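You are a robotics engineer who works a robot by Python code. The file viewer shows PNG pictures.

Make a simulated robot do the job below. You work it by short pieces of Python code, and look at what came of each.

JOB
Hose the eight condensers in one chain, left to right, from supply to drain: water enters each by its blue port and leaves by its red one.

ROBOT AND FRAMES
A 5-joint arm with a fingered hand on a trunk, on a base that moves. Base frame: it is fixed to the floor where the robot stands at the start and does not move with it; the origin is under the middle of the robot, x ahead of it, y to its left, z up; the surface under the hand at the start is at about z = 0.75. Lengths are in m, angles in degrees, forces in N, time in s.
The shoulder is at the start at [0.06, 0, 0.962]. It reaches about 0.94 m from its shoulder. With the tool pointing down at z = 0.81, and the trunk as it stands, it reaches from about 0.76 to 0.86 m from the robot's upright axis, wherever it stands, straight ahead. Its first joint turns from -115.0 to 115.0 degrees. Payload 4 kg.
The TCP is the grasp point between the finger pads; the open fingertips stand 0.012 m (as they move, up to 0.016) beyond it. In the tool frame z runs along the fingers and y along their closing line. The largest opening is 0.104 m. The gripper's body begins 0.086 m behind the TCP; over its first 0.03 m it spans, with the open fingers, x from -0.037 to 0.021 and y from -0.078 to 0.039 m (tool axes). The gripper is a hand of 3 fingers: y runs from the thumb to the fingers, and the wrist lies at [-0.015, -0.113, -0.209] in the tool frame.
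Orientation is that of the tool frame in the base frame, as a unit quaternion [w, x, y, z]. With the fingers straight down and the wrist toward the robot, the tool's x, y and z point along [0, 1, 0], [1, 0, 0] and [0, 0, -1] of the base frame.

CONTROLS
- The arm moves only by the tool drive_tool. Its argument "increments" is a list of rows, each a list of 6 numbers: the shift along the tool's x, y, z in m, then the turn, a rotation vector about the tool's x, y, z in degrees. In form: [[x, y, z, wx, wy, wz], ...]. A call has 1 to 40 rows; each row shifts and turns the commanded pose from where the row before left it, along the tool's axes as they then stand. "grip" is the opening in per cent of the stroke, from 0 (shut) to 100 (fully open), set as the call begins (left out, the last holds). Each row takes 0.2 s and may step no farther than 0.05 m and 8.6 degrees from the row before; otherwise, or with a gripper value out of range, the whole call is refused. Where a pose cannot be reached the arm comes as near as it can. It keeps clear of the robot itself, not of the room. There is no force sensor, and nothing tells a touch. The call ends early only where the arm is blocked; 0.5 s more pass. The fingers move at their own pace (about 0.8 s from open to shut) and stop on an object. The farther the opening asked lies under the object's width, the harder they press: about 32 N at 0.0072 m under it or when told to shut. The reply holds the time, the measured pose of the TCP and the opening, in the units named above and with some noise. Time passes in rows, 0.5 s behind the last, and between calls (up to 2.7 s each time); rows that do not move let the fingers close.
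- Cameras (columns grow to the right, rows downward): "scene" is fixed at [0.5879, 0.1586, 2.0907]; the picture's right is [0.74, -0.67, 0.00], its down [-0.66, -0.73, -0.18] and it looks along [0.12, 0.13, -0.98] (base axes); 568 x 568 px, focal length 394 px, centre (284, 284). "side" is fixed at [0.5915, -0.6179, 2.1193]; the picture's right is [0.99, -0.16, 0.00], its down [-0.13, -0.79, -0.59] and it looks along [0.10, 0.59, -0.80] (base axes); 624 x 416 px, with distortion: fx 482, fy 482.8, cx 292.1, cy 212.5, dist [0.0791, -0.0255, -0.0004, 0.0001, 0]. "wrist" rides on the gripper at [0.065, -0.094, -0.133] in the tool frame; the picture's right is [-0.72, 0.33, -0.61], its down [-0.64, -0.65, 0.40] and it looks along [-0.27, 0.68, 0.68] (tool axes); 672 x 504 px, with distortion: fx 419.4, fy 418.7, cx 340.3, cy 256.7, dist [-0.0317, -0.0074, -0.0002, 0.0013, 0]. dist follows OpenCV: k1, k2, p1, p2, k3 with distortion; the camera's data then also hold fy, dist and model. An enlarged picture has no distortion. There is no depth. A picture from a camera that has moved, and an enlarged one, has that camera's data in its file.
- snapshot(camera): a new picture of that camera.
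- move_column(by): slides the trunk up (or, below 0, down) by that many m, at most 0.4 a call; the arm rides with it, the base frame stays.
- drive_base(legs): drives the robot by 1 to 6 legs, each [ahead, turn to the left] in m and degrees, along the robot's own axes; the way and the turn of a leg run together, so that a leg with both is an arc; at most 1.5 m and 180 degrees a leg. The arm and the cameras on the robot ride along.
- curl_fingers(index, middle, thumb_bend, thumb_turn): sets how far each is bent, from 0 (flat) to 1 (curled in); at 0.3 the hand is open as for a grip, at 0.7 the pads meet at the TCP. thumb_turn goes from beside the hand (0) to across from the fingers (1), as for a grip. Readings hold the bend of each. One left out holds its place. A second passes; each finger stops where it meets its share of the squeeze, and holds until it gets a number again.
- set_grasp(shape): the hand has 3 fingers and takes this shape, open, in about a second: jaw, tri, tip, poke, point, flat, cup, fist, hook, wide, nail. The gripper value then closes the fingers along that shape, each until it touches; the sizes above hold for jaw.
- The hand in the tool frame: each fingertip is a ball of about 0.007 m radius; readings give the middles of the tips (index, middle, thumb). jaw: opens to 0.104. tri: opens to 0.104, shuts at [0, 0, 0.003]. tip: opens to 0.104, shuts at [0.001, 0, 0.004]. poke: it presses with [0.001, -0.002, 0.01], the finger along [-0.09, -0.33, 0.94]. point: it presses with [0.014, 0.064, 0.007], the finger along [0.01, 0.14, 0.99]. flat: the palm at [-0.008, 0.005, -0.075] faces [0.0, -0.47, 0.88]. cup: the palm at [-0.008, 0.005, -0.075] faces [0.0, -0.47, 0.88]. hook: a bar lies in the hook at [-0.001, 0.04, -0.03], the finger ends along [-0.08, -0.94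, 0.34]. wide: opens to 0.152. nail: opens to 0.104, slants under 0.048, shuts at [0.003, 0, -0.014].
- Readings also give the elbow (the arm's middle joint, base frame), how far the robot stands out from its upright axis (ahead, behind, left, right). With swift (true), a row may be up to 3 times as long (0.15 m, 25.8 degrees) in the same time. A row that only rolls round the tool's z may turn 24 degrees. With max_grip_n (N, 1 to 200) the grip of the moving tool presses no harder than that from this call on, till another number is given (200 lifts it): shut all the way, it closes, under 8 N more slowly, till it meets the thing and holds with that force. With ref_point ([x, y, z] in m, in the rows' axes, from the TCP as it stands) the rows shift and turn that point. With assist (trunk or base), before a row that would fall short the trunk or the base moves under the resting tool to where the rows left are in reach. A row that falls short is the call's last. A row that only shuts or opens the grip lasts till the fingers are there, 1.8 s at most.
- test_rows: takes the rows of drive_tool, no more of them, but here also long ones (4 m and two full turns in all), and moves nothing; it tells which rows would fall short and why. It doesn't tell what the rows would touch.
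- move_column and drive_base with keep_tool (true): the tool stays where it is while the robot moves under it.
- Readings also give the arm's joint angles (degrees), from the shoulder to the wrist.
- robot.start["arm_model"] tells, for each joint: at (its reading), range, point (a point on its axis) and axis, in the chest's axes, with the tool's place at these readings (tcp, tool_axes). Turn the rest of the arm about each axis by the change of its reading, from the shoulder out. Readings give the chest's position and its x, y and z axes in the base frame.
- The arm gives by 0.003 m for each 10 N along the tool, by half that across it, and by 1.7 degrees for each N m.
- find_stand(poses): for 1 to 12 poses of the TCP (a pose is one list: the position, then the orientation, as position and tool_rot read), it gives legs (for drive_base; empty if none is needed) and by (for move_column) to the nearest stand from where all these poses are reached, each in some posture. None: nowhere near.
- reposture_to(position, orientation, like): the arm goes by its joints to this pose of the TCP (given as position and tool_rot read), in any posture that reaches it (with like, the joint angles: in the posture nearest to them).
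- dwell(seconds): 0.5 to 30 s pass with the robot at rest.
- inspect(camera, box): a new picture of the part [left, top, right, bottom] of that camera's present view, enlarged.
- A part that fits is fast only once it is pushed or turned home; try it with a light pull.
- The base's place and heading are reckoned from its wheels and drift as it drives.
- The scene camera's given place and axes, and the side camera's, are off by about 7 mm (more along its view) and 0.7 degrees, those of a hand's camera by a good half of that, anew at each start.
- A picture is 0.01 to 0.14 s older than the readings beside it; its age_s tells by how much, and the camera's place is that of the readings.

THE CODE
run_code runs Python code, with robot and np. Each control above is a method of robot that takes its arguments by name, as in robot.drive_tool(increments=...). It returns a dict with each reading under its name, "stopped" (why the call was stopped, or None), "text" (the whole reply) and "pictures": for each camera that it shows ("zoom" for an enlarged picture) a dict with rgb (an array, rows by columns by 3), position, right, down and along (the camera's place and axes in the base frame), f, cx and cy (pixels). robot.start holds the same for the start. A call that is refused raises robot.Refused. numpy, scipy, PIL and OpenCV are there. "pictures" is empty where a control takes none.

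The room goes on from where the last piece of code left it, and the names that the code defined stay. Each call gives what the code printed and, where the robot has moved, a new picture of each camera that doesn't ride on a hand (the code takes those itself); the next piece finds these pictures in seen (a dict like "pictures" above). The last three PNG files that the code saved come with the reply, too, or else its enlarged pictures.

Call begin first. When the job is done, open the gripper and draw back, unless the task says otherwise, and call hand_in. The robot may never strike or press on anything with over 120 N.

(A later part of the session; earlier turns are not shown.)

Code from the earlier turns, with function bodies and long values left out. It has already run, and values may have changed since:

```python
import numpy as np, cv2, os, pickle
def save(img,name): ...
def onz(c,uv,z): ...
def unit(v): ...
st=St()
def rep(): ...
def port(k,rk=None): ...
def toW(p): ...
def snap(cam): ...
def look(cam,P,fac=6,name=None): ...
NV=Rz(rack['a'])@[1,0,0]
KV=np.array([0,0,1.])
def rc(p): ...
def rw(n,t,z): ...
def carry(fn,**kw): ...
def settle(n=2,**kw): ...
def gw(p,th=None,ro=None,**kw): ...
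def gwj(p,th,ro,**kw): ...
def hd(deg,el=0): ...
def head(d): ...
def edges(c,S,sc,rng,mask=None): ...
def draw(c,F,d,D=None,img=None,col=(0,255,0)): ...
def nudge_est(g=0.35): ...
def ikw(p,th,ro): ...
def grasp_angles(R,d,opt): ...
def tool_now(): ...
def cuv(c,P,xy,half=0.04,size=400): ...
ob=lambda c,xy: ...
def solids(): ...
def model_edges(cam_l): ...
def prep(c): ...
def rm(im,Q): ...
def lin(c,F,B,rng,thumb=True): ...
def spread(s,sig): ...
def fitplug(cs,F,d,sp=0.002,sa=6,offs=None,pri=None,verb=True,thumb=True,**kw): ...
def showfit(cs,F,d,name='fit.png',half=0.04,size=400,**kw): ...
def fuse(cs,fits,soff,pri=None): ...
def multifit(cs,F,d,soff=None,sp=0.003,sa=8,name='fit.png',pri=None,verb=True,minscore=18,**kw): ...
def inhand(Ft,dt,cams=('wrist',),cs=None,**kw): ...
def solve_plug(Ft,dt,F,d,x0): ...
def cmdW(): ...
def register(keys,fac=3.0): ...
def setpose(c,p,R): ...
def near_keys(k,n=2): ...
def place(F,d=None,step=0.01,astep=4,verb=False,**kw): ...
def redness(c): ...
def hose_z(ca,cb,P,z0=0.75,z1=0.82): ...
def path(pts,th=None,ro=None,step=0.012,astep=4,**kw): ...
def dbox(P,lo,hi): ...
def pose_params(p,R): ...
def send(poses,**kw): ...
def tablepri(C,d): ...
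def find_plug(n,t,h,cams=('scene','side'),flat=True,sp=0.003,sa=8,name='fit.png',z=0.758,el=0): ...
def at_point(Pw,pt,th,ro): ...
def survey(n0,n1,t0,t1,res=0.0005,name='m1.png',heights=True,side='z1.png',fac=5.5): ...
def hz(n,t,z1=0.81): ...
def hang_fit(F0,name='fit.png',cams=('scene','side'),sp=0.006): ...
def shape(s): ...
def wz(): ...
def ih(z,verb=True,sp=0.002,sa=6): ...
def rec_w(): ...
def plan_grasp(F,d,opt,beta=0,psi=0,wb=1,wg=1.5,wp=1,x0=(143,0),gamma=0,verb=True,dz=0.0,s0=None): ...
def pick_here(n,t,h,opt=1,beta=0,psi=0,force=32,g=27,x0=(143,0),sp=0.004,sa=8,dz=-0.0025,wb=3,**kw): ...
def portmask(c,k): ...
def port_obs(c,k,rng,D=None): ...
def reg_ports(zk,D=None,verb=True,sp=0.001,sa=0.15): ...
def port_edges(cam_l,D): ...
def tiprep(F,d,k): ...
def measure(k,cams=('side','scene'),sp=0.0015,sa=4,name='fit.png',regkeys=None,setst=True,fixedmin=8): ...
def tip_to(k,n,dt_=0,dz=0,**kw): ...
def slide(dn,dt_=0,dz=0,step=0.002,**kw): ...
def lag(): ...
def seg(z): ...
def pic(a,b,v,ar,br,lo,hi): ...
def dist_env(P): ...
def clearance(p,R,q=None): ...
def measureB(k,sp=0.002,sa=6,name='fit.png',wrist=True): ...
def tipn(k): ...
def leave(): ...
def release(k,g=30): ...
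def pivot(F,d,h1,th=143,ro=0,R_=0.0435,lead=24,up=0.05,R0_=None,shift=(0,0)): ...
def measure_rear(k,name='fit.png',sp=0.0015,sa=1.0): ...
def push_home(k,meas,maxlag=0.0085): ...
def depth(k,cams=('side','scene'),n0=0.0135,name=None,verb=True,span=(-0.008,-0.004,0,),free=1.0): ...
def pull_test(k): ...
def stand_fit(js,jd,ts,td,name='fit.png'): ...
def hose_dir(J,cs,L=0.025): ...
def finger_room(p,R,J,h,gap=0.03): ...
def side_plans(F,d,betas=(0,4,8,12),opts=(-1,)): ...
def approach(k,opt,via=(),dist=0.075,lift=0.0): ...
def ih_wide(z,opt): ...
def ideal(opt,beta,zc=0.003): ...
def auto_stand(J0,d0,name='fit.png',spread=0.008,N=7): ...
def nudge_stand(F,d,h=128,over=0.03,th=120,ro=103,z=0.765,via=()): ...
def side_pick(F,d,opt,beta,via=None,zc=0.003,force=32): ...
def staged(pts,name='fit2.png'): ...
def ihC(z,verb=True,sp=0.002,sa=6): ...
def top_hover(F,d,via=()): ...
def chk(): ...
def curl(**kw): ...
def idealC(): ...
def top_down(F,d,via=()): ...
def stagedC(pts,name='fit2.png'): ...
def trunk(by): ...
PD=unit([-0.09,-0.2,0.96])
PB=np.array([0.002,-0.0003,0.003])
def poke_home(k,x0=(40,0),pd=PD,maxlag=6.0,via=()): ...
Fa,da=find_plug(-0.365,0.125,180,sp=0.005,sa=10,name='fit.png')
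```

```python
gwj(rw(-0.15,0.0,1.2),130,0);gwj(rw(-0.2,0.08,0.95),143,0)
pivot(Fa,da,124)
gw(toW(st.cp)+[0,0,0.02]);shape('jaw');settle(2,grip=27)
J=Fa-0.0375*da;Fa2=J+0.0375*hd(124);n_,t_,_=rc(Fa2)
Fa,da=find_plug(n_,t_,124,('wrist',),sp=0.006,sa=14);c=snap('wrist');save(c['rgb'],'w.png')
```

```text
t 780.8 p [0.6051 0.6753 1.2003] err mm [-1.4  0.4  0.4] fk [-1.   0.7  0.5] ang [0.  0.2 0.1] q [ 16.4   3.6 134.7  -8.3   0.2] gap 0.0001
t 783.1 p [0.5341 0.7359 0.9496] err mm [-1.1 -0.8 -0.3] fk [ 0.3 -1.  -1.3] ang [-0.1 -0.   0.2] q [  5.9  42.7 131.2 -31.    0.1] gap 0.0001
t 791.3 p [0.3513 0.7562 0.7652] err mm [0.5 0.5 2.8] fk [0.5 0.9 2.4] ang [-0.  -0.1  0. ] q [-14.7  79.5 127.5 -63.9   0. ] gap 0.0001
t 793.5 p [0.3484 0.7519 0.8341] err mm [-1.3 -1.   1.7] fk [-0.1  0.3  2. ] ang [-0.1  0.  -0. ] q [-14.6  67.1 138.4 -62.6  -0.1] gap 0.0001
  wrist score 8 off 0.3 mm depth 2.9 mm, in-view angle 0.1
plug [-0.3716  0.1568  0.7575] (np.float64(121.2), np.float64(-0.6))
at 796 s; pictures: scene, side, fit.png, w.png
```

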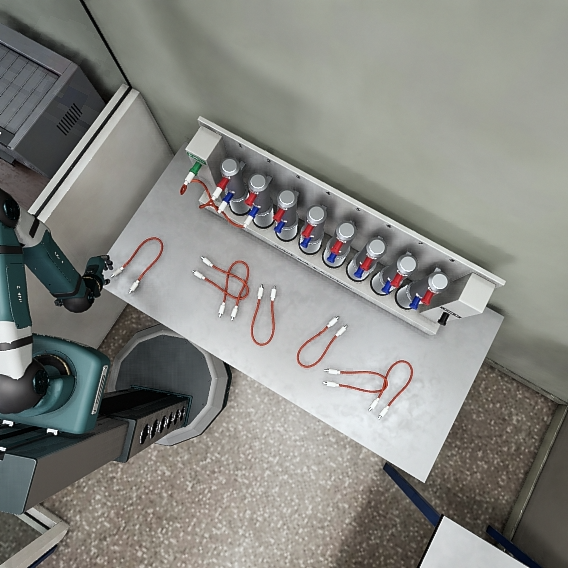

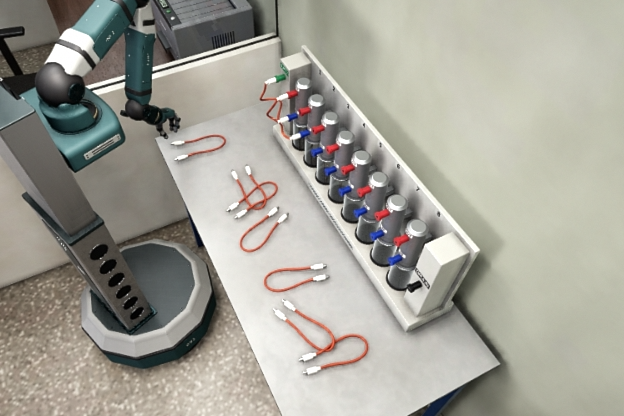

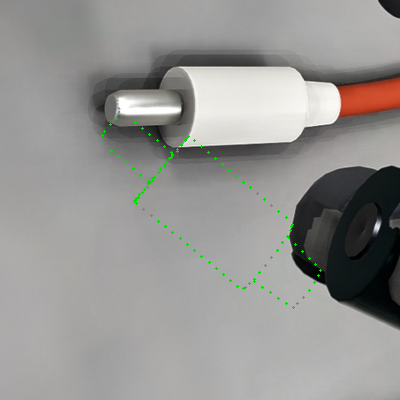

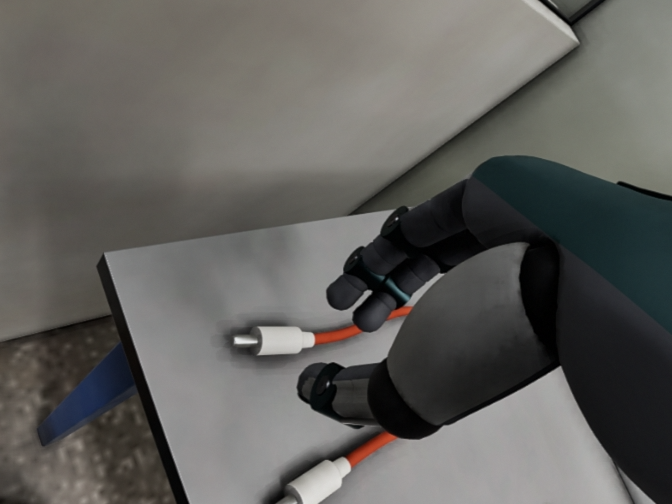

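```python
z=look('wrist',rw(-0.36,0.16,0.758),3.2)
c=snap('wrist');A=onz(c,(238,341),0.758);B=onz(c,(314,339),0.758);print(rc(A),rc(B),head(unit(A-B)))
d_=unit(A-B);F_=B+0.0375*d_;n_,t_,_=rc(F_)
Fa,da=find_plug(n_,t_,head(d_)[0],('wrist',),sp=0.003,sa=6)
survey(-0.44,-0.14,0.02,0.26,side=None)
```

```text
[-0.3747  0.1704  0.758 ] [-0.3256  0.1553  0.758 ] (np.float64(162.9), np.float64(0.0))
  wrist score 105 off 0.0 mm depth 0.3 mm, in-view angle 0.0
plug [-0.3644  0.1672  0.7579] (np.float64(162.6), np.float64(-0.1))
at 796 s; pictures: fit.png, m1.png
```

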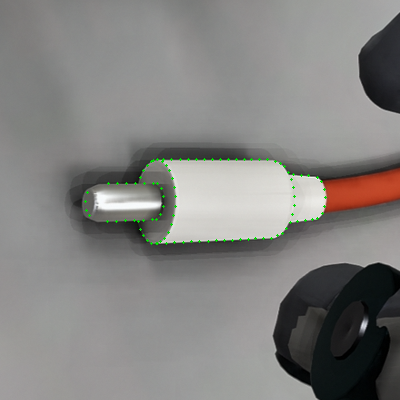

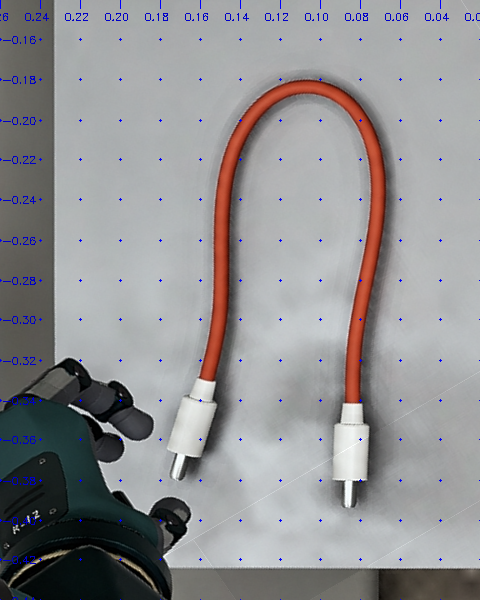

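```python
def tangential(C,opt):
    R=ikw(np.r_[C[:2],0.765],143,0)[0];x=R[:,0]*opt;x[2]=0;return unit(x)
def square(F,d,opt=1,g=50,close=12,ro=0,dz=0.0003,s=0.014):
    C=F-s*d;th=143+ro*ro/230.
    R=ikw(C,th,ro)[0];p=at_point(C,np.array([-0.0024,-0.0005,0.0037]),th,ro);R=ikw(p,th,ro)[0]
    tips=np.array([[0.0062,0.02,0.004],[-0.011,0.02,0.004],[0,-0.02,0.0032]]);p[2]+=0.758-(p+tips@R.T)[:,2].min()+dz
    x=R[:,0]*opt;x[2]=0;x=unit(x);print('turn from',head(d)[0],'to',head(x)[0])
    gw(p+[0,0,0.035],th,ro,step=0.02,verb=False,grip=g,max_grip_n=5);settle(1);nudge_est(0.3);gw(p,step=0.006,verb=False);l=lag()[0]
    if l[2]>3: gw(p+[0,0,0.04],step=0.01);raise ValueError(f'landed on something {l}')
    for gg in np.arange(g-8,close-1,-8): settle(1,grip=float(gg))
    settle(2,grip=close-2);print('gap',st.gap);settle(1,grip=30)
    gw(p+[0,0,0.06],step=0.012,verb=False);gw(toW(st.cp),143,0,verb=False,grip=27)
    F1=C+s*x;n_,t_,_=rc(F1)
    return find_plug(n_,t_,head(x)[0],('wrist',),sp=0.004,sa=10)
Fa,da=square(Fa,da);c=snap('wrist');save(c['rgb'],'w.png')
```

```text
turn from 162.6 to 124.9
gap 0.0206
  wrist score 9 off 0.0 mm depth -0.1 mm, in-view angle 0.0
plug [-0.3576  0.1791  0.758 ] (np.float64(116.4), np.float64(-0.0))
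at 807 s; pictures: scene, side, fit.png, w.png
```

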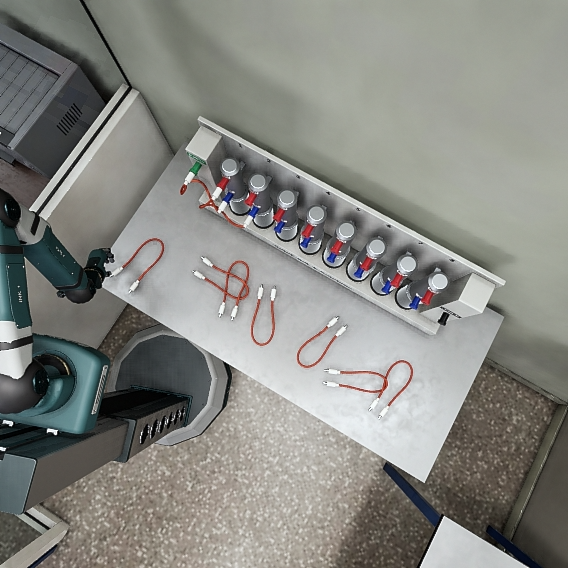

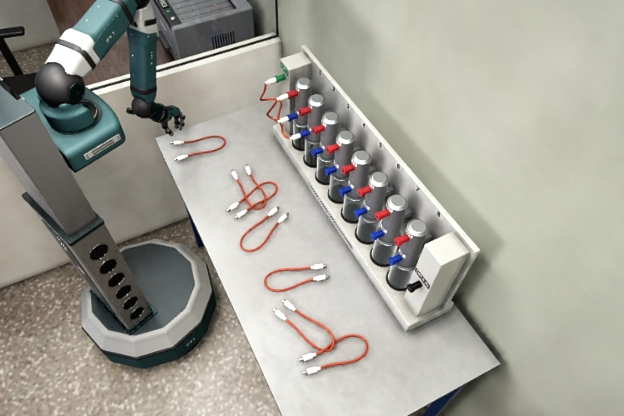

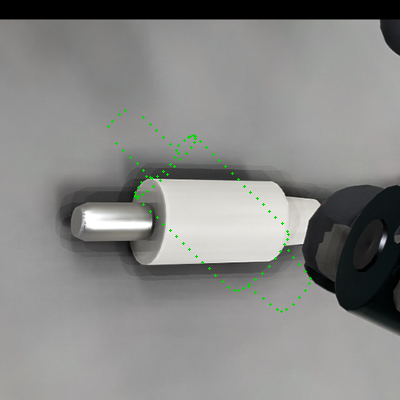

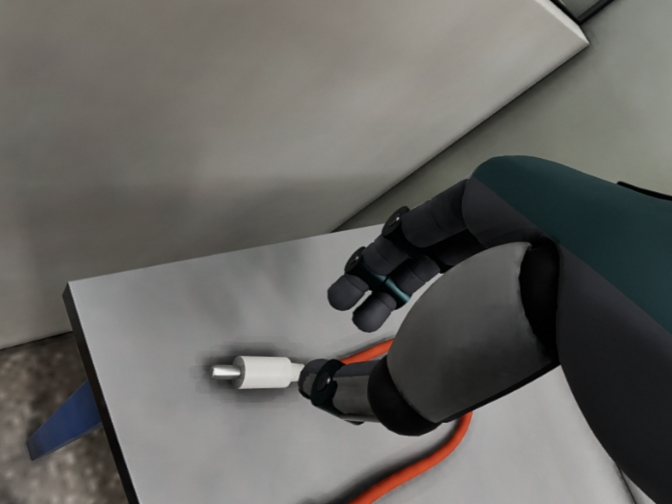

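```python
Fa,da=find_plug(-0.3644,0.1672,161,('wrist',),sp=0.003,sa=6)
def sqpose(F,d,opt=1,ro=0,dz=0.0003,s=0.014):
    C=F-s*d;th=143+ro*ro/230.
    p=at_point(C,np.array([-0.0024,-0.0005,0.0037]),th,ro);R=ikw(p,th,ro)[0]
    tips=np.array([[0.0062,0.02,0.004],[-0.011,0.02,0.004],[0,-0.02,0.0032]]);p[2]+=0.758-(p+tips@R.T)[:,2].min()+dz
    return p,th,ro
p,th,ro=sqpose(Fa,da,dz=0.001)
gw(p+[0,0,0.03],th,ro,step=0.02,verb=False,grip=45,max_grip_n=10);gw(p,step=0.006);ims=[]
for gg in (45,30,22,16,12,25):
    settle(2,grip=gg);ims.append(cv2.resize(look('wrist',Fa-0.014*da,2.5)['rgb'],(400,300)));print(gg,st.gap,lag())
save(np.vstack([np.hstack(ims[:3]),np.hstack(ims[3:])]),'w.png')
```

```text
wrist score 102 off 0.0 mm depth -0.2 mm, in-view angle 0.0
plug [-0.3656  0.1705  0.758 ] (np.float64(159.1), np.float64(-0.0))
t 809.3 p [0.3623 0.7751 0.7636] err mm [-0.5 -0.4  0.7] fk [0.1 0.7 1.3] ang [ 0.   0.  -0.1] q [-15.2  78.3 124.8 -60.1   0. ] gap 0.0466
45 0.0466 (array([0.2, 0.4, 1.4]), array([ 0. ,  0. , -0.1]))
30 0.0304 (array([0.2, 0.4, 1.4]), array([ 0. ,  0. , -0.1]))
22 0.0226 (array([-0.2,  0.1,  1.5]), array([ 0. ,  0. , -0.1]))
16 0.0203 (array([-0.3,  0.1,  1.5]), array([ 0. ,  0. , -0.1]))
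12 0.0164 (array([0.2, 1. , 2.3]), array([ 0. ,  0. , -0.1]))
25 0.0236 (array([0.4, 0.8, 2. ]), array([ 0. ,  0. , -0.1]))
at 816 s; pictures: scene, side, fit.png, w.png
```

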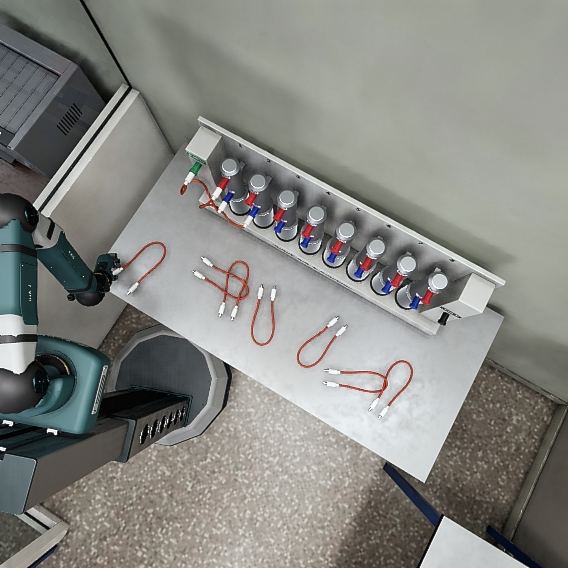

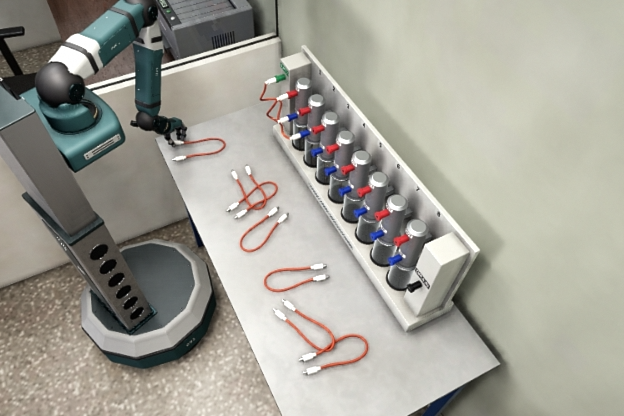

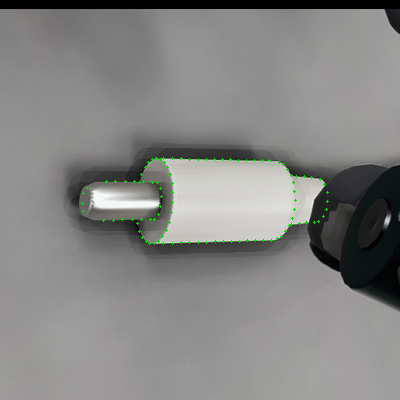

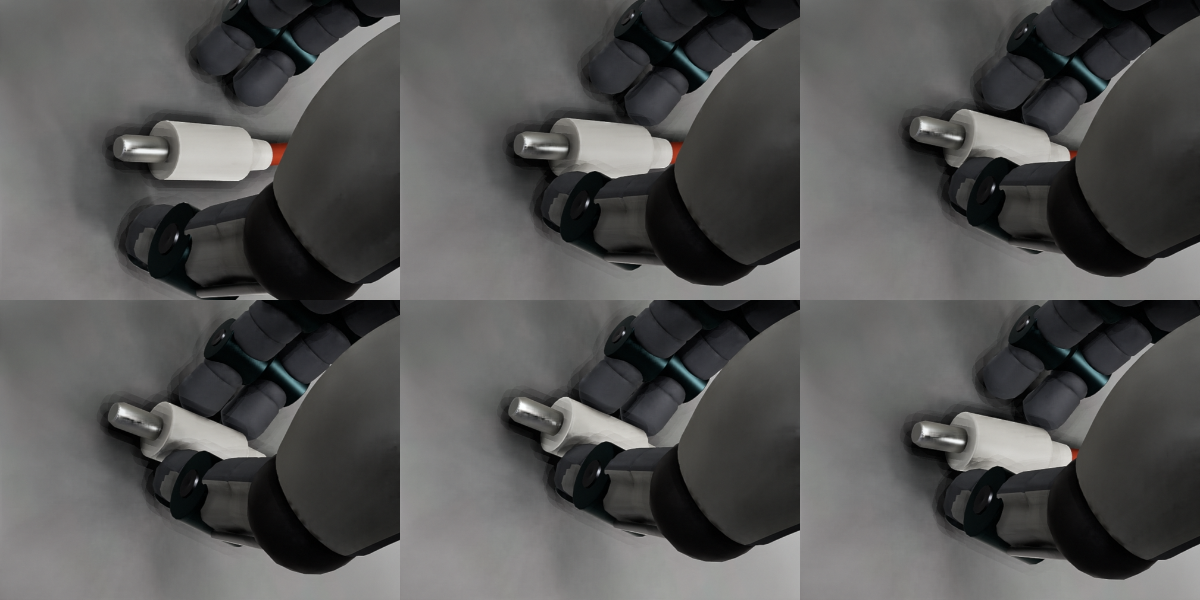

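```python
settle(1,grip=32);gw(p-[0,0,0.004],step=0.003,verb=False);print(lag())
settle(2,grip=14,max_grip_n=10);settle(3,grip=0,max_grip_n=15);print(lag(),st.gap)
st.Ft,st.dt=ideal(1,0);Z=[]
def chkA(wide=False):
    z=rec_w();z['wmin']=75;st.Ft,st.dt=ih_wide(z,1 if st.dt[0]>0 else -1) if wide else ih(z);Z.append(z);print('      gap',st.gap,(st.tips*1e3).round(1).tolist())
def strip(n='fit.png',size=300): save(np.hstack([showfit([z],*z['fit'],None,size=size) for z in Z]),n)
chkA(True)
gw(p+[0,0,0.012],step=0.005,verb=False);chkA();settle(2,grip=0,max_grip_n=32);chkA()
settle(15);chkA();strip()
```

```text
(array([-0.5,  1.4,  3. ]), array([ 0. ,  0. , -0.1]))
(array([-0.3, -0.1,  2.5]), array([ 0. ,  0. , -0.1])) 0.0157
  wide score 65 C [-3.5 -0.7  3.4] beta 0.3 psi -6.6
      gap 0.0157 [[4.8, 10.9, 3.6], [-10.0, 13.1, 2.9], [1.4, -14.4, 2.4]]
  t 821.7 score 58 C [-4.2 -1.5  3. ] beta -1.6 psi -9.6 tips [[10.3, 2.9], [13.1, 2.9], [-13.6, 2.2]]
      gap 0.0154 [[4.7, 10.3, 2.9], [-10.0, 13.1, 2.9], [-0.4, -13.6, 2.2]]
  t 822.6 score 62 C [-4.2 -1.4  3.3] beta -5.7 psi -11.0 tips [[9.2, 1.9], [11.6, 3.6], [-14.6, 2.1]]
      gap 0.0123 [[6.0, 9.2, 1.9], [-10.0, 11.6, 3.6], [-2.1, -14.6, 2.1]]
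  t 825.7 score 63 C [-4.6 -1.5  3.7] beta -4.5 psi -7.6 tips [[8.8, 2.1], [12.2, 2.8], [-13.6, 2.0]]
      gap 0.0114 [[4.3, 8.8, 2.1], [-11.7, 12.2, 2.8], [-0.8, -13.6, 2.0]]
at 826 s; pictures: scene, side, fit.png
```

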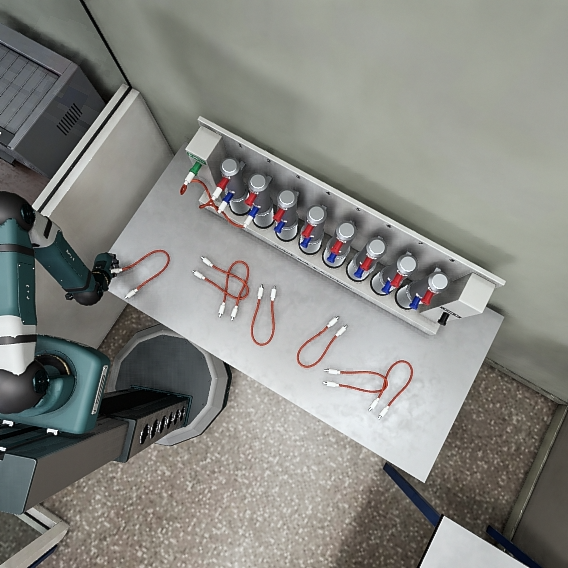

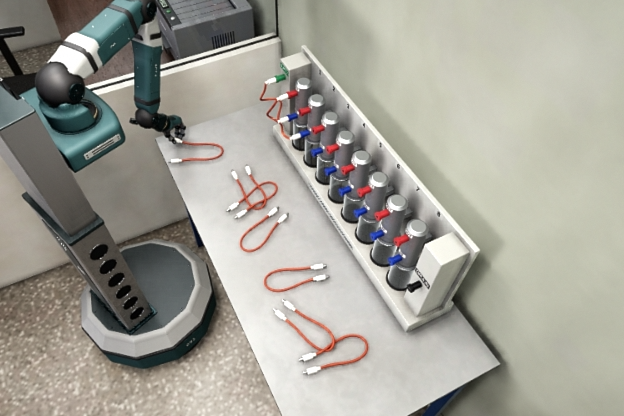

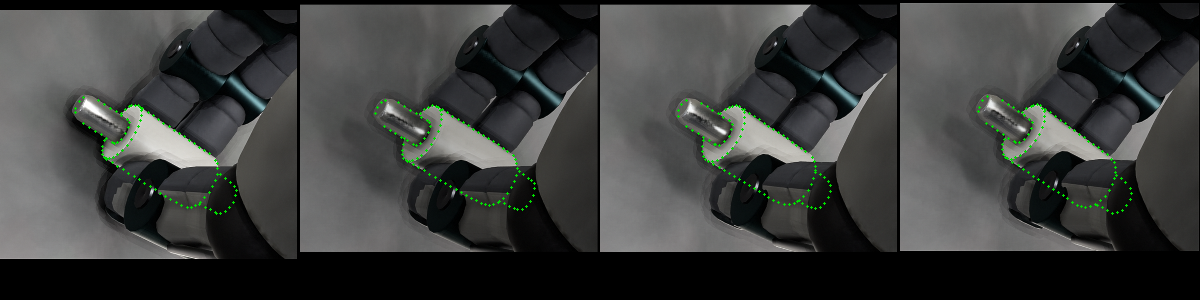

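```python
k='b3'
p_,th_,ro_,q_,ok=solve_plug(st.Ft,st.dt,port(k)-0.075*NV,NV,(180,85));print(round(th_),round(ro_),q_.round(),ok,clearance(p_,ikw(p_,th_,ro_)[0],q_))
pe,te,re,qe,ok2=solve_plug(st.Ft,st.dt,port(k),NV,(180,85));print(round(te),round(re),qe.round(),ok2,clearance(pe,ikw(pe,te,re)[0],qe))
vias=[(rw(-0.26,0.13,0.92),146,5),(rw(-0.2,0.06,1.13),160,30),(rw(-0.13,-0.24,1.13),175,60),(p_-0.02*NV+0.05*KV,th_,ro_),(p_,th_,ro_)]
for v in vias: R_,q_,ok=ikw(*v);print(q_[[0,1,3,5]].round(),ok,clearance(v[0],R_,q_))
staged(vias);look('side',rw(-0.1,-0.25,0.88),3.5,'z1.png')
```

```text
189 66 [47. 68.  0. 61.  0. 61. 66.] True (0.0257, 'hand[74, -100, -134]', 'condenser')
189 69 [44. 92.  0. 12.  0. 85. 69.] False (0.0006, 'hand[-2, -8, -126]', 'r4')
[ -3.  46. 134. -34.] True (0.1842, 'hand[-8, -30, -14]', 'table')
[ 10.  14. 124.  21.] True (0.2509, 'hand[78, -114, -146]', 'partition')
[45. 32. 95. 48.] True (0.1482, 'hand[18, 30, -58]', 'r3')
[48. 59. 69. 61.] True (0.0771, 'hand[74, -100, -134]', 'condenser')
[47. 68. 61. 61.] True (0.0257, 'hand[74, -100, -134]', 'condenser')
  t 830.8 score 45 C [-4.2 -2.1  3.9] beta -5.4 psi -5.5 tips [[8.3, 1.9], [11.2, 3.7], [-14.4, 2.9]]
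     gap 0.0107 tip x [  6.9 -11.6  -0.5] [0.71, 0.68, 0.64, 1.0]
  t 834.9 score 47 C [-4.5 -1.2  6.2] beta -10.6 psi -6.6 tips [[8.3, 1.9], [11.2, 3.7], [-15.6, 3.2]]
     gap 0.0104 tip x [  6.9 -11.6  -0.3] [0.71, 0.68, 0.64, 1.0]
  t 839.8 score 40 C [-3.  -3.   5.5] beta -21.1 psi -2.7 tips [[7.9, 1.7], [8.9, 3.6], [-14.7, 3.3]]
     gap 0.0097 tip x [ 5.8 -9.8  0.1] [0.71, 0.7, 0.64, 1.0]
drifting
at 841 s; pictures: scene, side, fit2.png, z1.png
```

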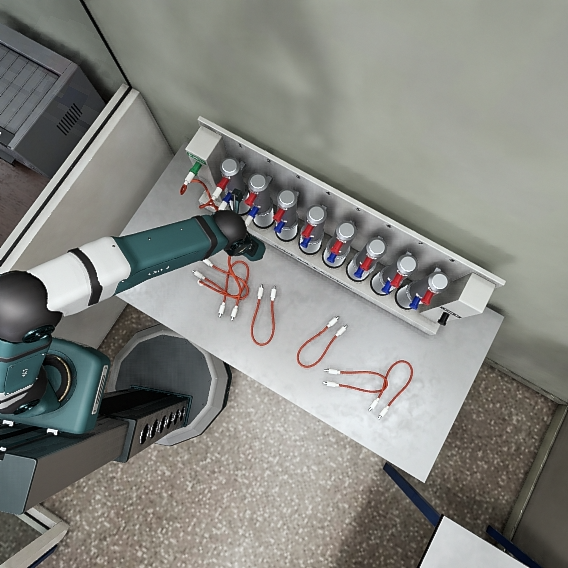

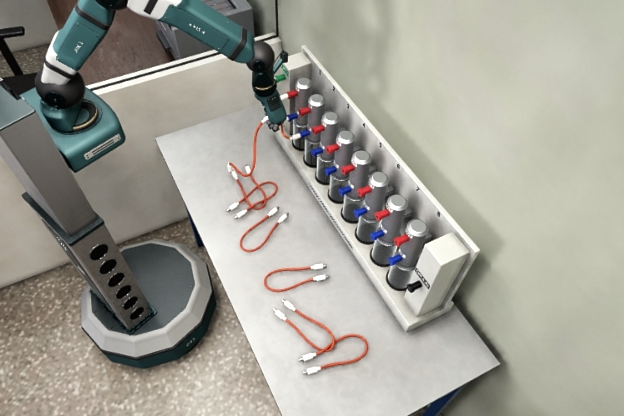

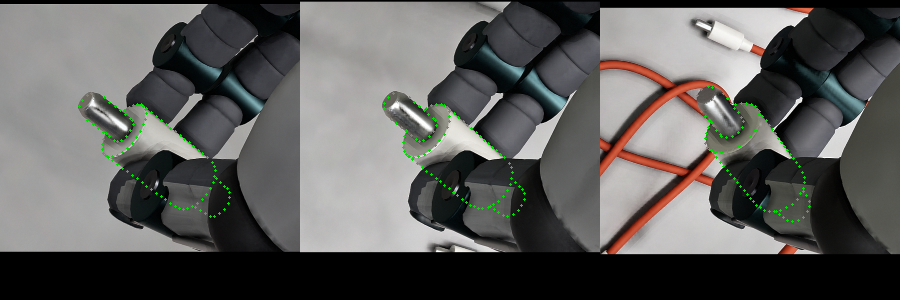

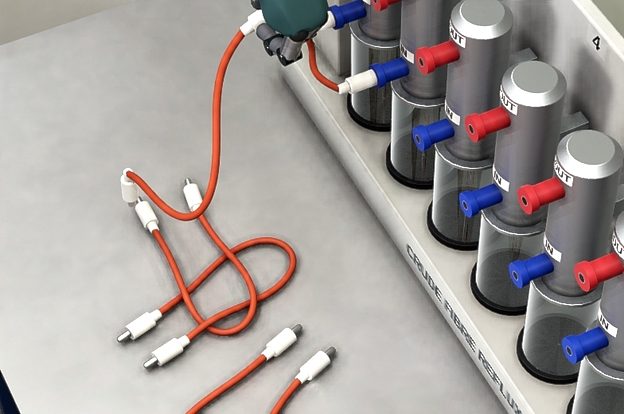

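```python
Z=[]
path([(rw(-0.22,0.03,1.11),160,20)],step=0.035,astep=7,grip=0,max_grip_n=12);chkA(True)
path([(rw(-0.27,0.05,0.96),148,0),(rw(-0.22,0.13,0.80),143,0)],step=0.03,astep=7);chkA(True)
strip();look('side',rw(-0.2,0.03,0.8),3.5,'z1.png')
```

```text
wide score 51 C [-1.4 -1.6  7.2] beta -38.9 psi -9.7
      gap 0.0134 [[6.4, 8.4, 2.3], [-9.9, 10.7, 3.0], [-1.1, -14.8, 3.1]]
  wide score 52 C [-0.4 -2.4  7.3] beta -40.1 psi -5.5
      gap 0.013 [[6.4, 8.4, 2.3], [-11.1, 9.2, 2.1], [0.4, -15.4, 3.3]]
at 854 s; pictures: scene, side, fit.png, z1.png
```

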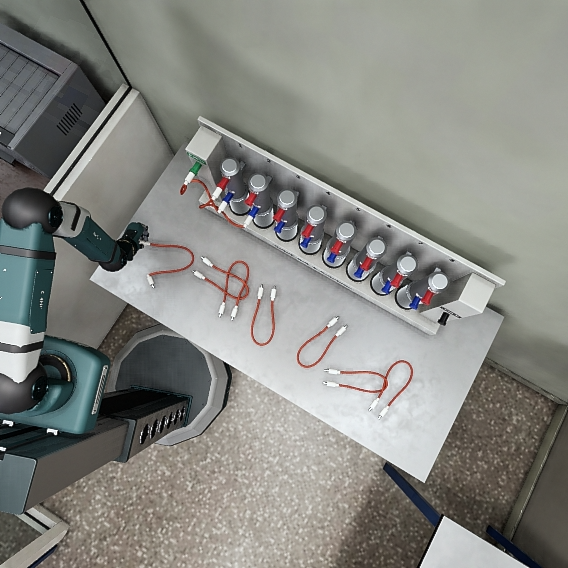

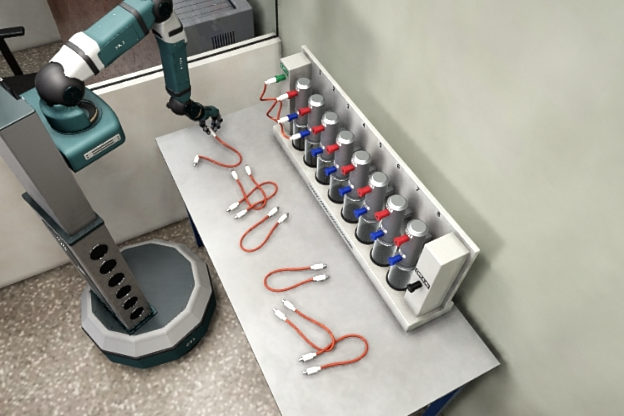

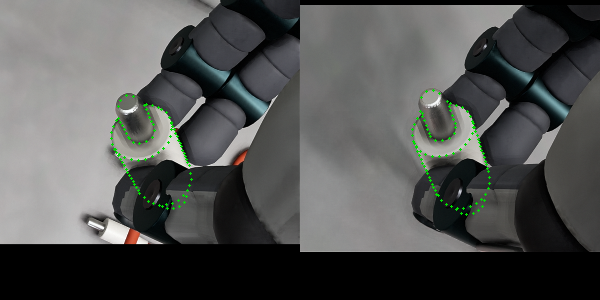

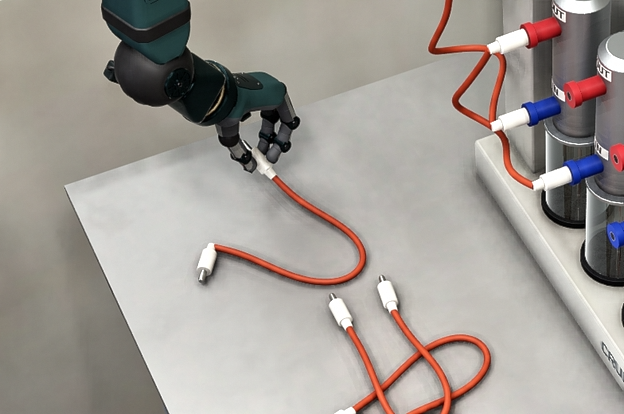

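```python
gw(rw(-0.22,0.13,0.775),step=0.008,verb=False);settle(2,grip=25);gw(rw(-0.22,0.13,0.83),step=0.012,verb=False)
gw(rw(-0.2,0.2,0.9));survey(-0.42,-0.08,-0.12,0.23)
```

```text
t 862.2 p [0.5001 0.8494 0.9014] err mm [ 0.1 -2.   1.5] fk [-0.7 -2.4  1.6] ang [-0.  -0.1  0.1] q [ -7.8  52.8 119.1 -28.9  -0.1] gap 0.0242
at 862 s; pictures: scene, side, m1.png, z1.png
```

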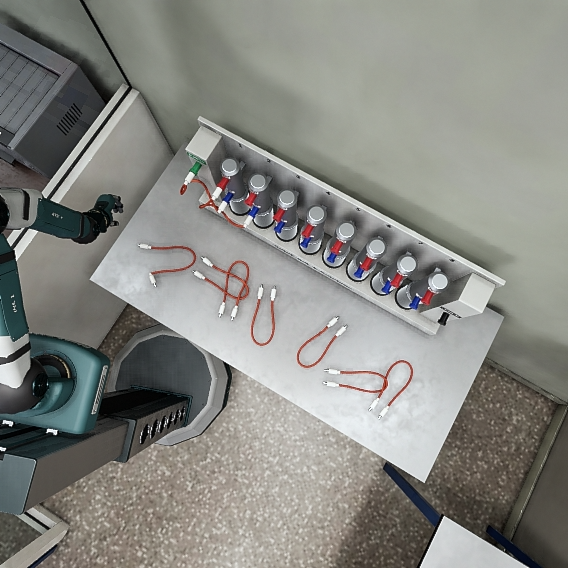

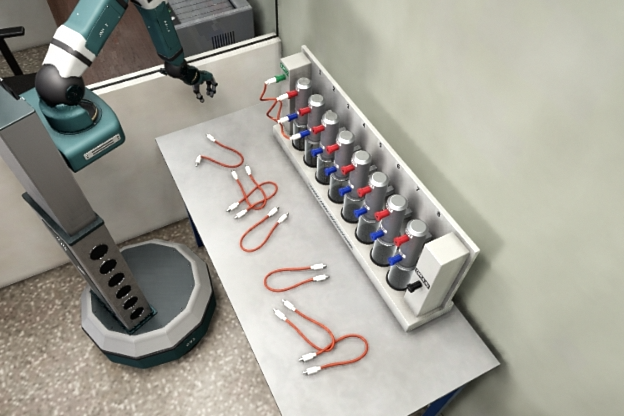

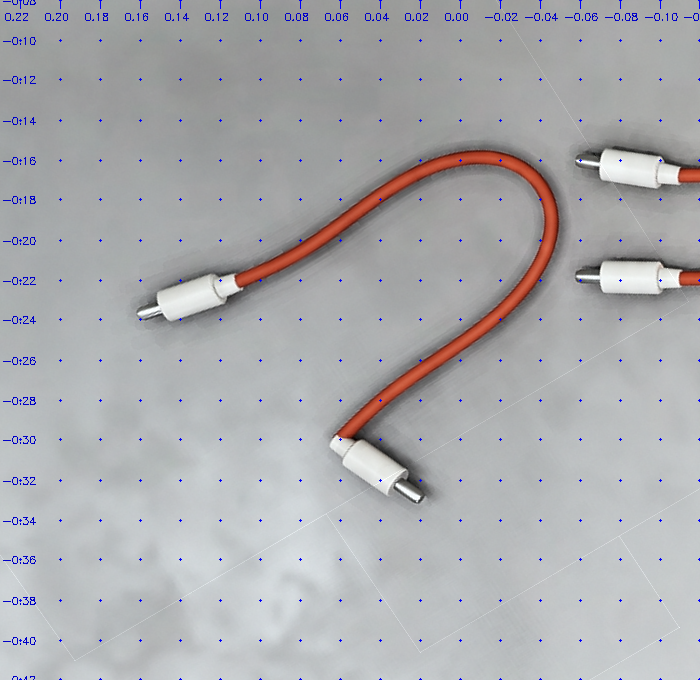

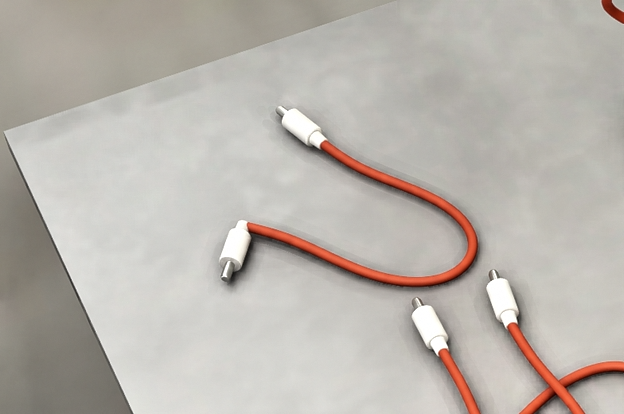

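```python
def pickT(n,t,h,opt=1,beta=5,force=14,g=27,dz=-0.0022,s0=None,sp=0.004,sa=8,hover=True,minscore=35):
    if hover:
        C=rw(n,t,0.825)-0.013*hd(h);R=ikw(C,143,0)[0];gw(C+0.012*R[:,1]-0.004*R[:,0],143,0,step=0.03,verb=False,grip=g);settle(1);nudge_est(0.3)
    F,d=find_plug(n,t,h,('wrist',),sp=sp,sa=sa)
    if st.scores[0]<minscore: raise ValueError('poor fit')
    s0=s0 or (-0.0123 if opt>0 else -0.0166)
    gp,gth,gro=plan_grasp(F,d,opt,beta=beta,wb=3,wp=0.1,dz=dz,s0=s0);st.gp=gp
    ps=abs(grasp_angles(ikw(gp,gth,gro)[0],d,opt)[2]);g=max(g,22+0.62*ps)
    gw(gp+[0,0,0.025],gth,gro,step=0.015,verb=False,grip=g);gw(gp+[0,0,0.002],step=0.006,verb=False)
    if ps>12: settle(2,grip=15,max_grip_n=10)
    gw(gp,step=0.003,verb=False);l=lag()
    settle(3,grip=0,max_grip_n=force);print('lag',l[0],lag()[0])
    st.Ft,st.dt=ideal(opt,beta);Z.clear()
    gw(gp+[0,0,0.014],step=0.006,verb=False);chkA(True);strip()
def stagedA(pts,name='fit2.png',lim=12,step=0.033):
    Z.clear();d0=st.dt.copy();ok=True
    for w_ in pts:
        path(w_ if isinstance(w_,list) else [w_],step=step,astep=7);chkA()
        if np.degrees(np.arccos(d0@st.dt))>lim or st.score<20: print('drifting');ok=False;break
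    strip(name);st.Ftm=st.Ft.copy();return ok
def endpose(k,opt):
    pe,te,re,qe,ok2=solve_plug(st.Ft,st.dt,port(k)+0.003*NV,NV,(180,85*opt));c=clearance(pe,ikw(pe,te,re)[0],qe);print('end',round(te),round(re),qe[[0,1,3,5]].round(),ok2,c);return ok2,c[0]
pickT(-0.232,0.149,107)
ok,c=endpose('b3',1)
```

```text
wrist score 109 off 0.1 mm depth -0.5 mm, in-view angle 0.0
plug [-0.2327  0.1458  0.7581] (np.float64(108.4), np.float64(-0.1))
grasp th 142.7 ro 8.2 beta 5.0 gamma -0.0 psi -3.3 tau 2.0 ok True [ -1.  77. 112. -46.] tip heights [0.0073 0.0058 0.0075]
lag [0.3 1.1 2.2] [-0.2  0.8  1.6]
  wide score 62 C [-3.5  0.6  3.2] beta 4.8 psi -2.4
      gap 0.0128 [[7.1, 12.9, 4.1], [-11.3, 13.2, 4.2], [-0.2, -11.3, 2.9]]
end 177 71 [44. 71. 53. 54.] True (0.0019, 'thumbbase', 'r3')
at 869 s; pictures: scene, side, fit.png
```

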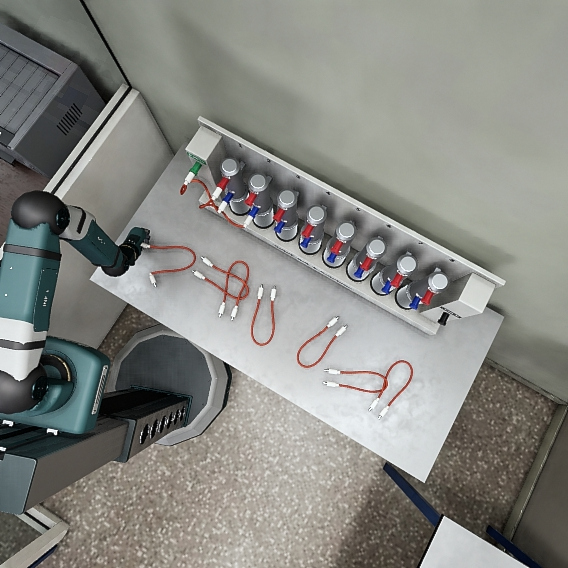

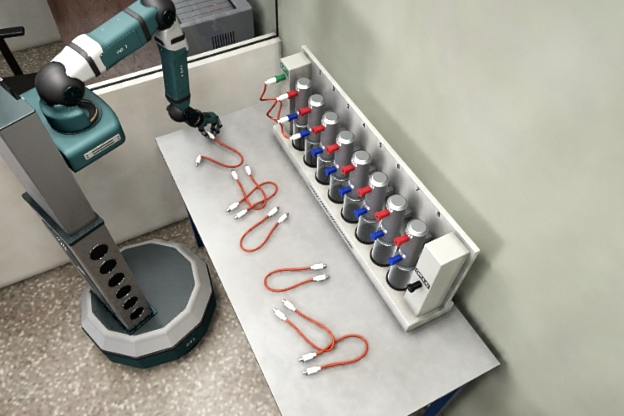

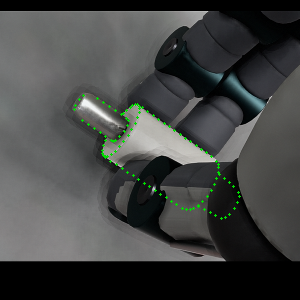

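```python
k='b3'
p_,th_,ro_,q_,ok=solve_plug(st.Ft,st.dt,port(k)-0.06*NV,NV,(180,85))
ok=stagedA([[(rw(-0.22,0.11,0.95),146,8),(rw(-0.17,0.04,1.10),160,30)],[(rw(-0.11,-0.25,1.10),175,60),(p_-0.015*NV+0.05*KV,th_,ro_),(p_,th_,ro_)]])
if ok:
    endpose(k,1);tip_to(k,-0.036);F,d=measure(k,regkeys=['r3']);endpose(k,1)
look('side',rw(-0.1,-0.25,0.88),3.5,'z1.png')
```

```text
t 871.7 score 51 C [-4.2  1.7  6. ] beta -3.4 psi -2.6 tips [[12.4, 3.8], [14.1, 2.1], [-11.3, 2.9]]
      gap 0.0124 [[6.7, 12.4, 3.8], [-11.1, 14.1, 2.1], [-0.2, -11.3, 2.9]]
  t 876.6 score 0 C [-2.2  0.8  7.3] beta 0.7 psi -5.0 tips [[5.0, 3.6], [4.5, 3.1], [-1.3, 2.1]]
      gap 0.0 [[7.6, 5.0, 3.6], [-10.6, 4.5, 3.1], [-0.8, -1.3, 2.1]]
drifting
at 877 s; pictures: scene, side, fit2.png, z1.png
```

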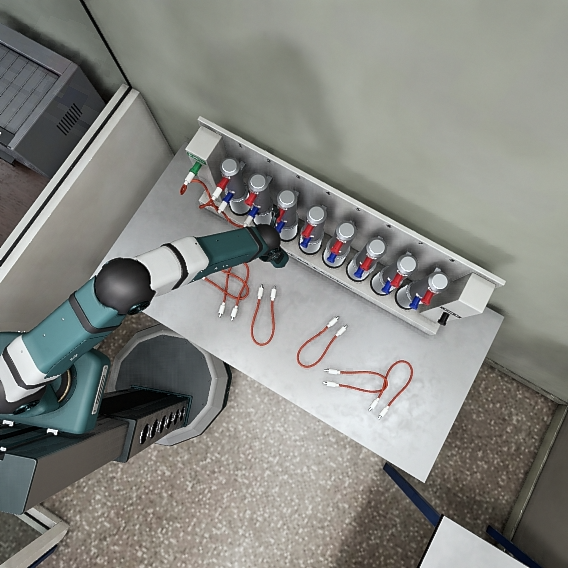

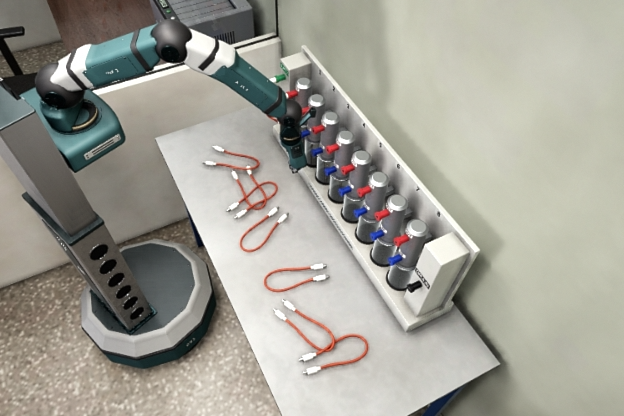

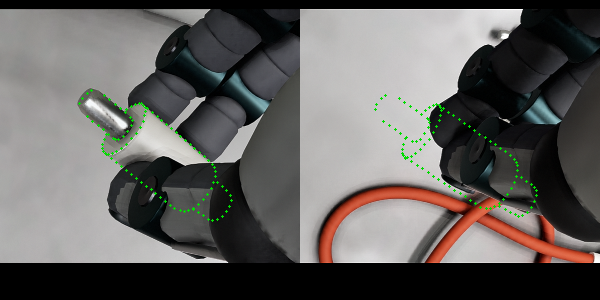

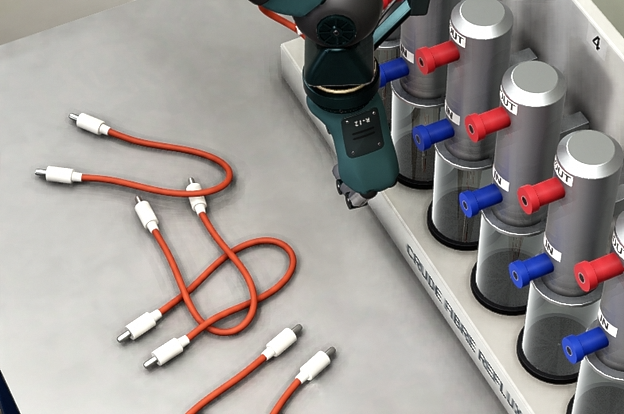

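```python
p=toW(st.cp);path([p-0.06*NV+0.02*KV,(rw(-0.2,-0.15,0.95),160,30),(rw(-0.22,-0.08,0.90),143,0)],step=0.025,astep=7);rep()
shape('nail');ims=[];imw=[]
for g in (45,26,15,8,0):
    settle(3,grip=g,max_grip_n=10);print(g,st.gap,(st.tips*1e3).round(1).tolist(),st.r['bend'])
    if g!=45:
        ims.append(cv2.resize(look('side',toW(st.cp)+[0,0,0.02],14)['rgb'],(468,312)));imw.append(cv2.resize(look('wrist',toW(st.cp)+[0,0,0.01],2.5)['rgb'],(400,300)))
save(np.vstack([np.hstack(ims[:2]),np.hstack(ims[2:])]),'z1.png');save(np.vstack([np.hstack(imw[:2]),np.hstack(imw[2:])]),'w.png')
```

```text
t 880.5 p [0.5647 0.5771 0.9007] err mm [ 1.5 -0.8  0.8] fk [ 1.2 -0.5  0.4] ang [0.3 0.1 0.3] q [ 27.   50.9 133.1 -40.8   0.1] gap 0.0
45 0.0448 [[1.1, 30.3, -13.8], [-8.8, -4.1, -46.4], [1.4, -31.0, -14.2]] [0.6, 0.93, 0.39, 1.0]
26 0.0273 [[2.7, 21.3, -14.2], [-8.8, -4.1, -46.4], [2.5, -21.2, -15.8]] [0.71, 0.93, 0.5, 1.0]
15 0.0158 [[2.8, 15.7, -14.3], [-8.8, -4.1, -46.4], [2.0, -15.9, -15.5]] [0.73, 0.93, 0.5, 1.0]
8 0.0085 [[3.1, 11.1, -12.9], [-8.8, -4.1, -46.4], [1.8, -11.7, -14.5]] [0.74, 0.93, 0.5, 1.0]
0 0.0002 [[3.7, 3.8, -13.6], [-9.0, -3.9, -51.3], [1.6, -7.4, -14.6]] [0.77, 0.95, 0.51, 1.0]
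at 890 s; pictures: scene, side, z1.png, w.png
```

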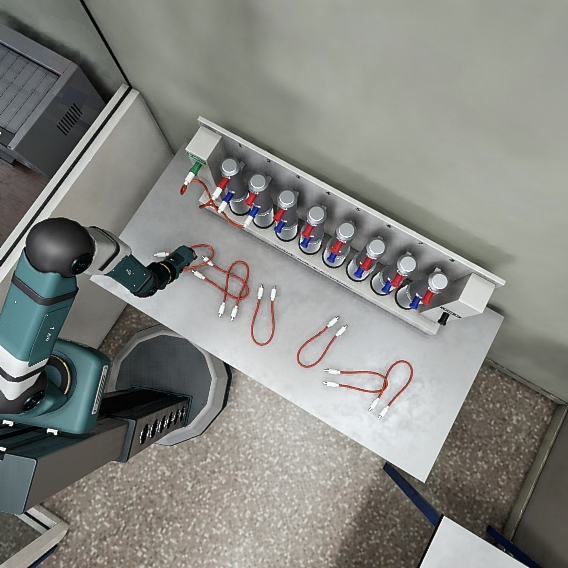

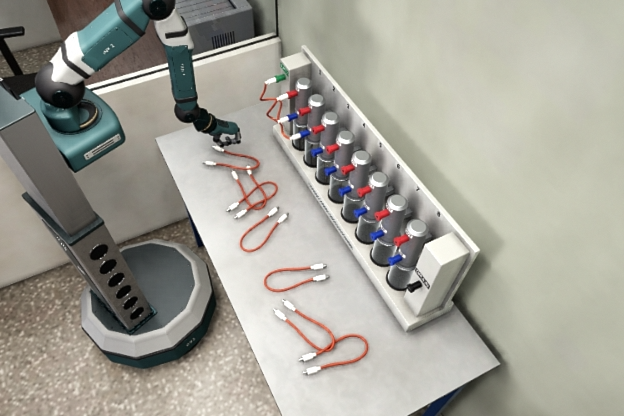

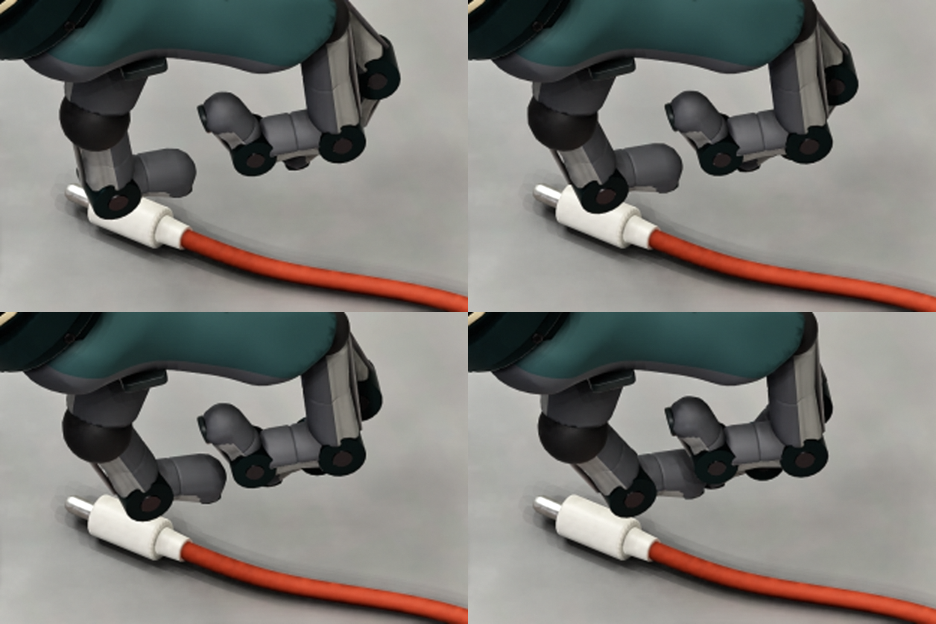

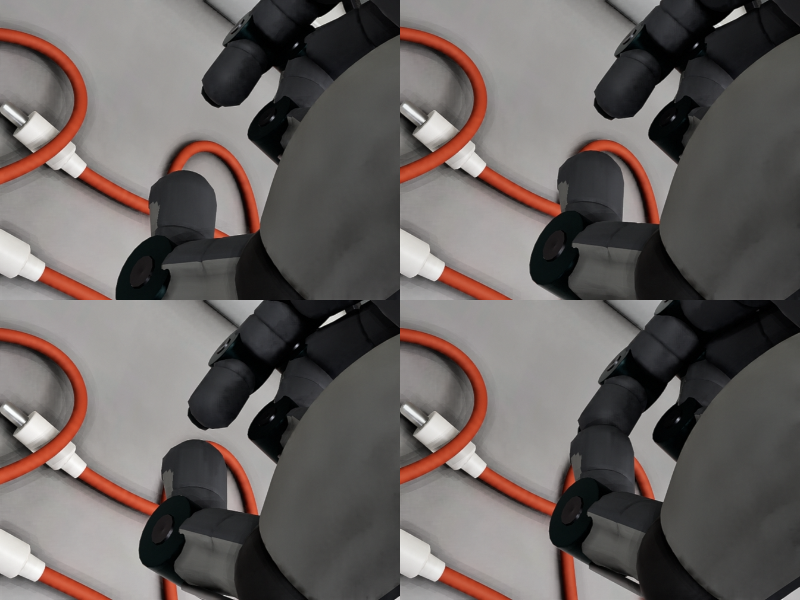

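```python
settle(2,grip=26);gw(rw(-0.16,0.2,0.92),step=0.03);survey(-0.40,-0.08,-0.14,0.2,side=None)
```

```text
t 893.9 p [0.5375 0.8635 0.9208] err mm [-0.8  0.3  0.9] fk [-0.7  0.7 -0.2] ang [-0.2  0.1 -0.1] q [ -6.   51.8 113.4 -22.4   0.1] gap 0.0262
at 894 s; pictures: scene, side, m1.png
```

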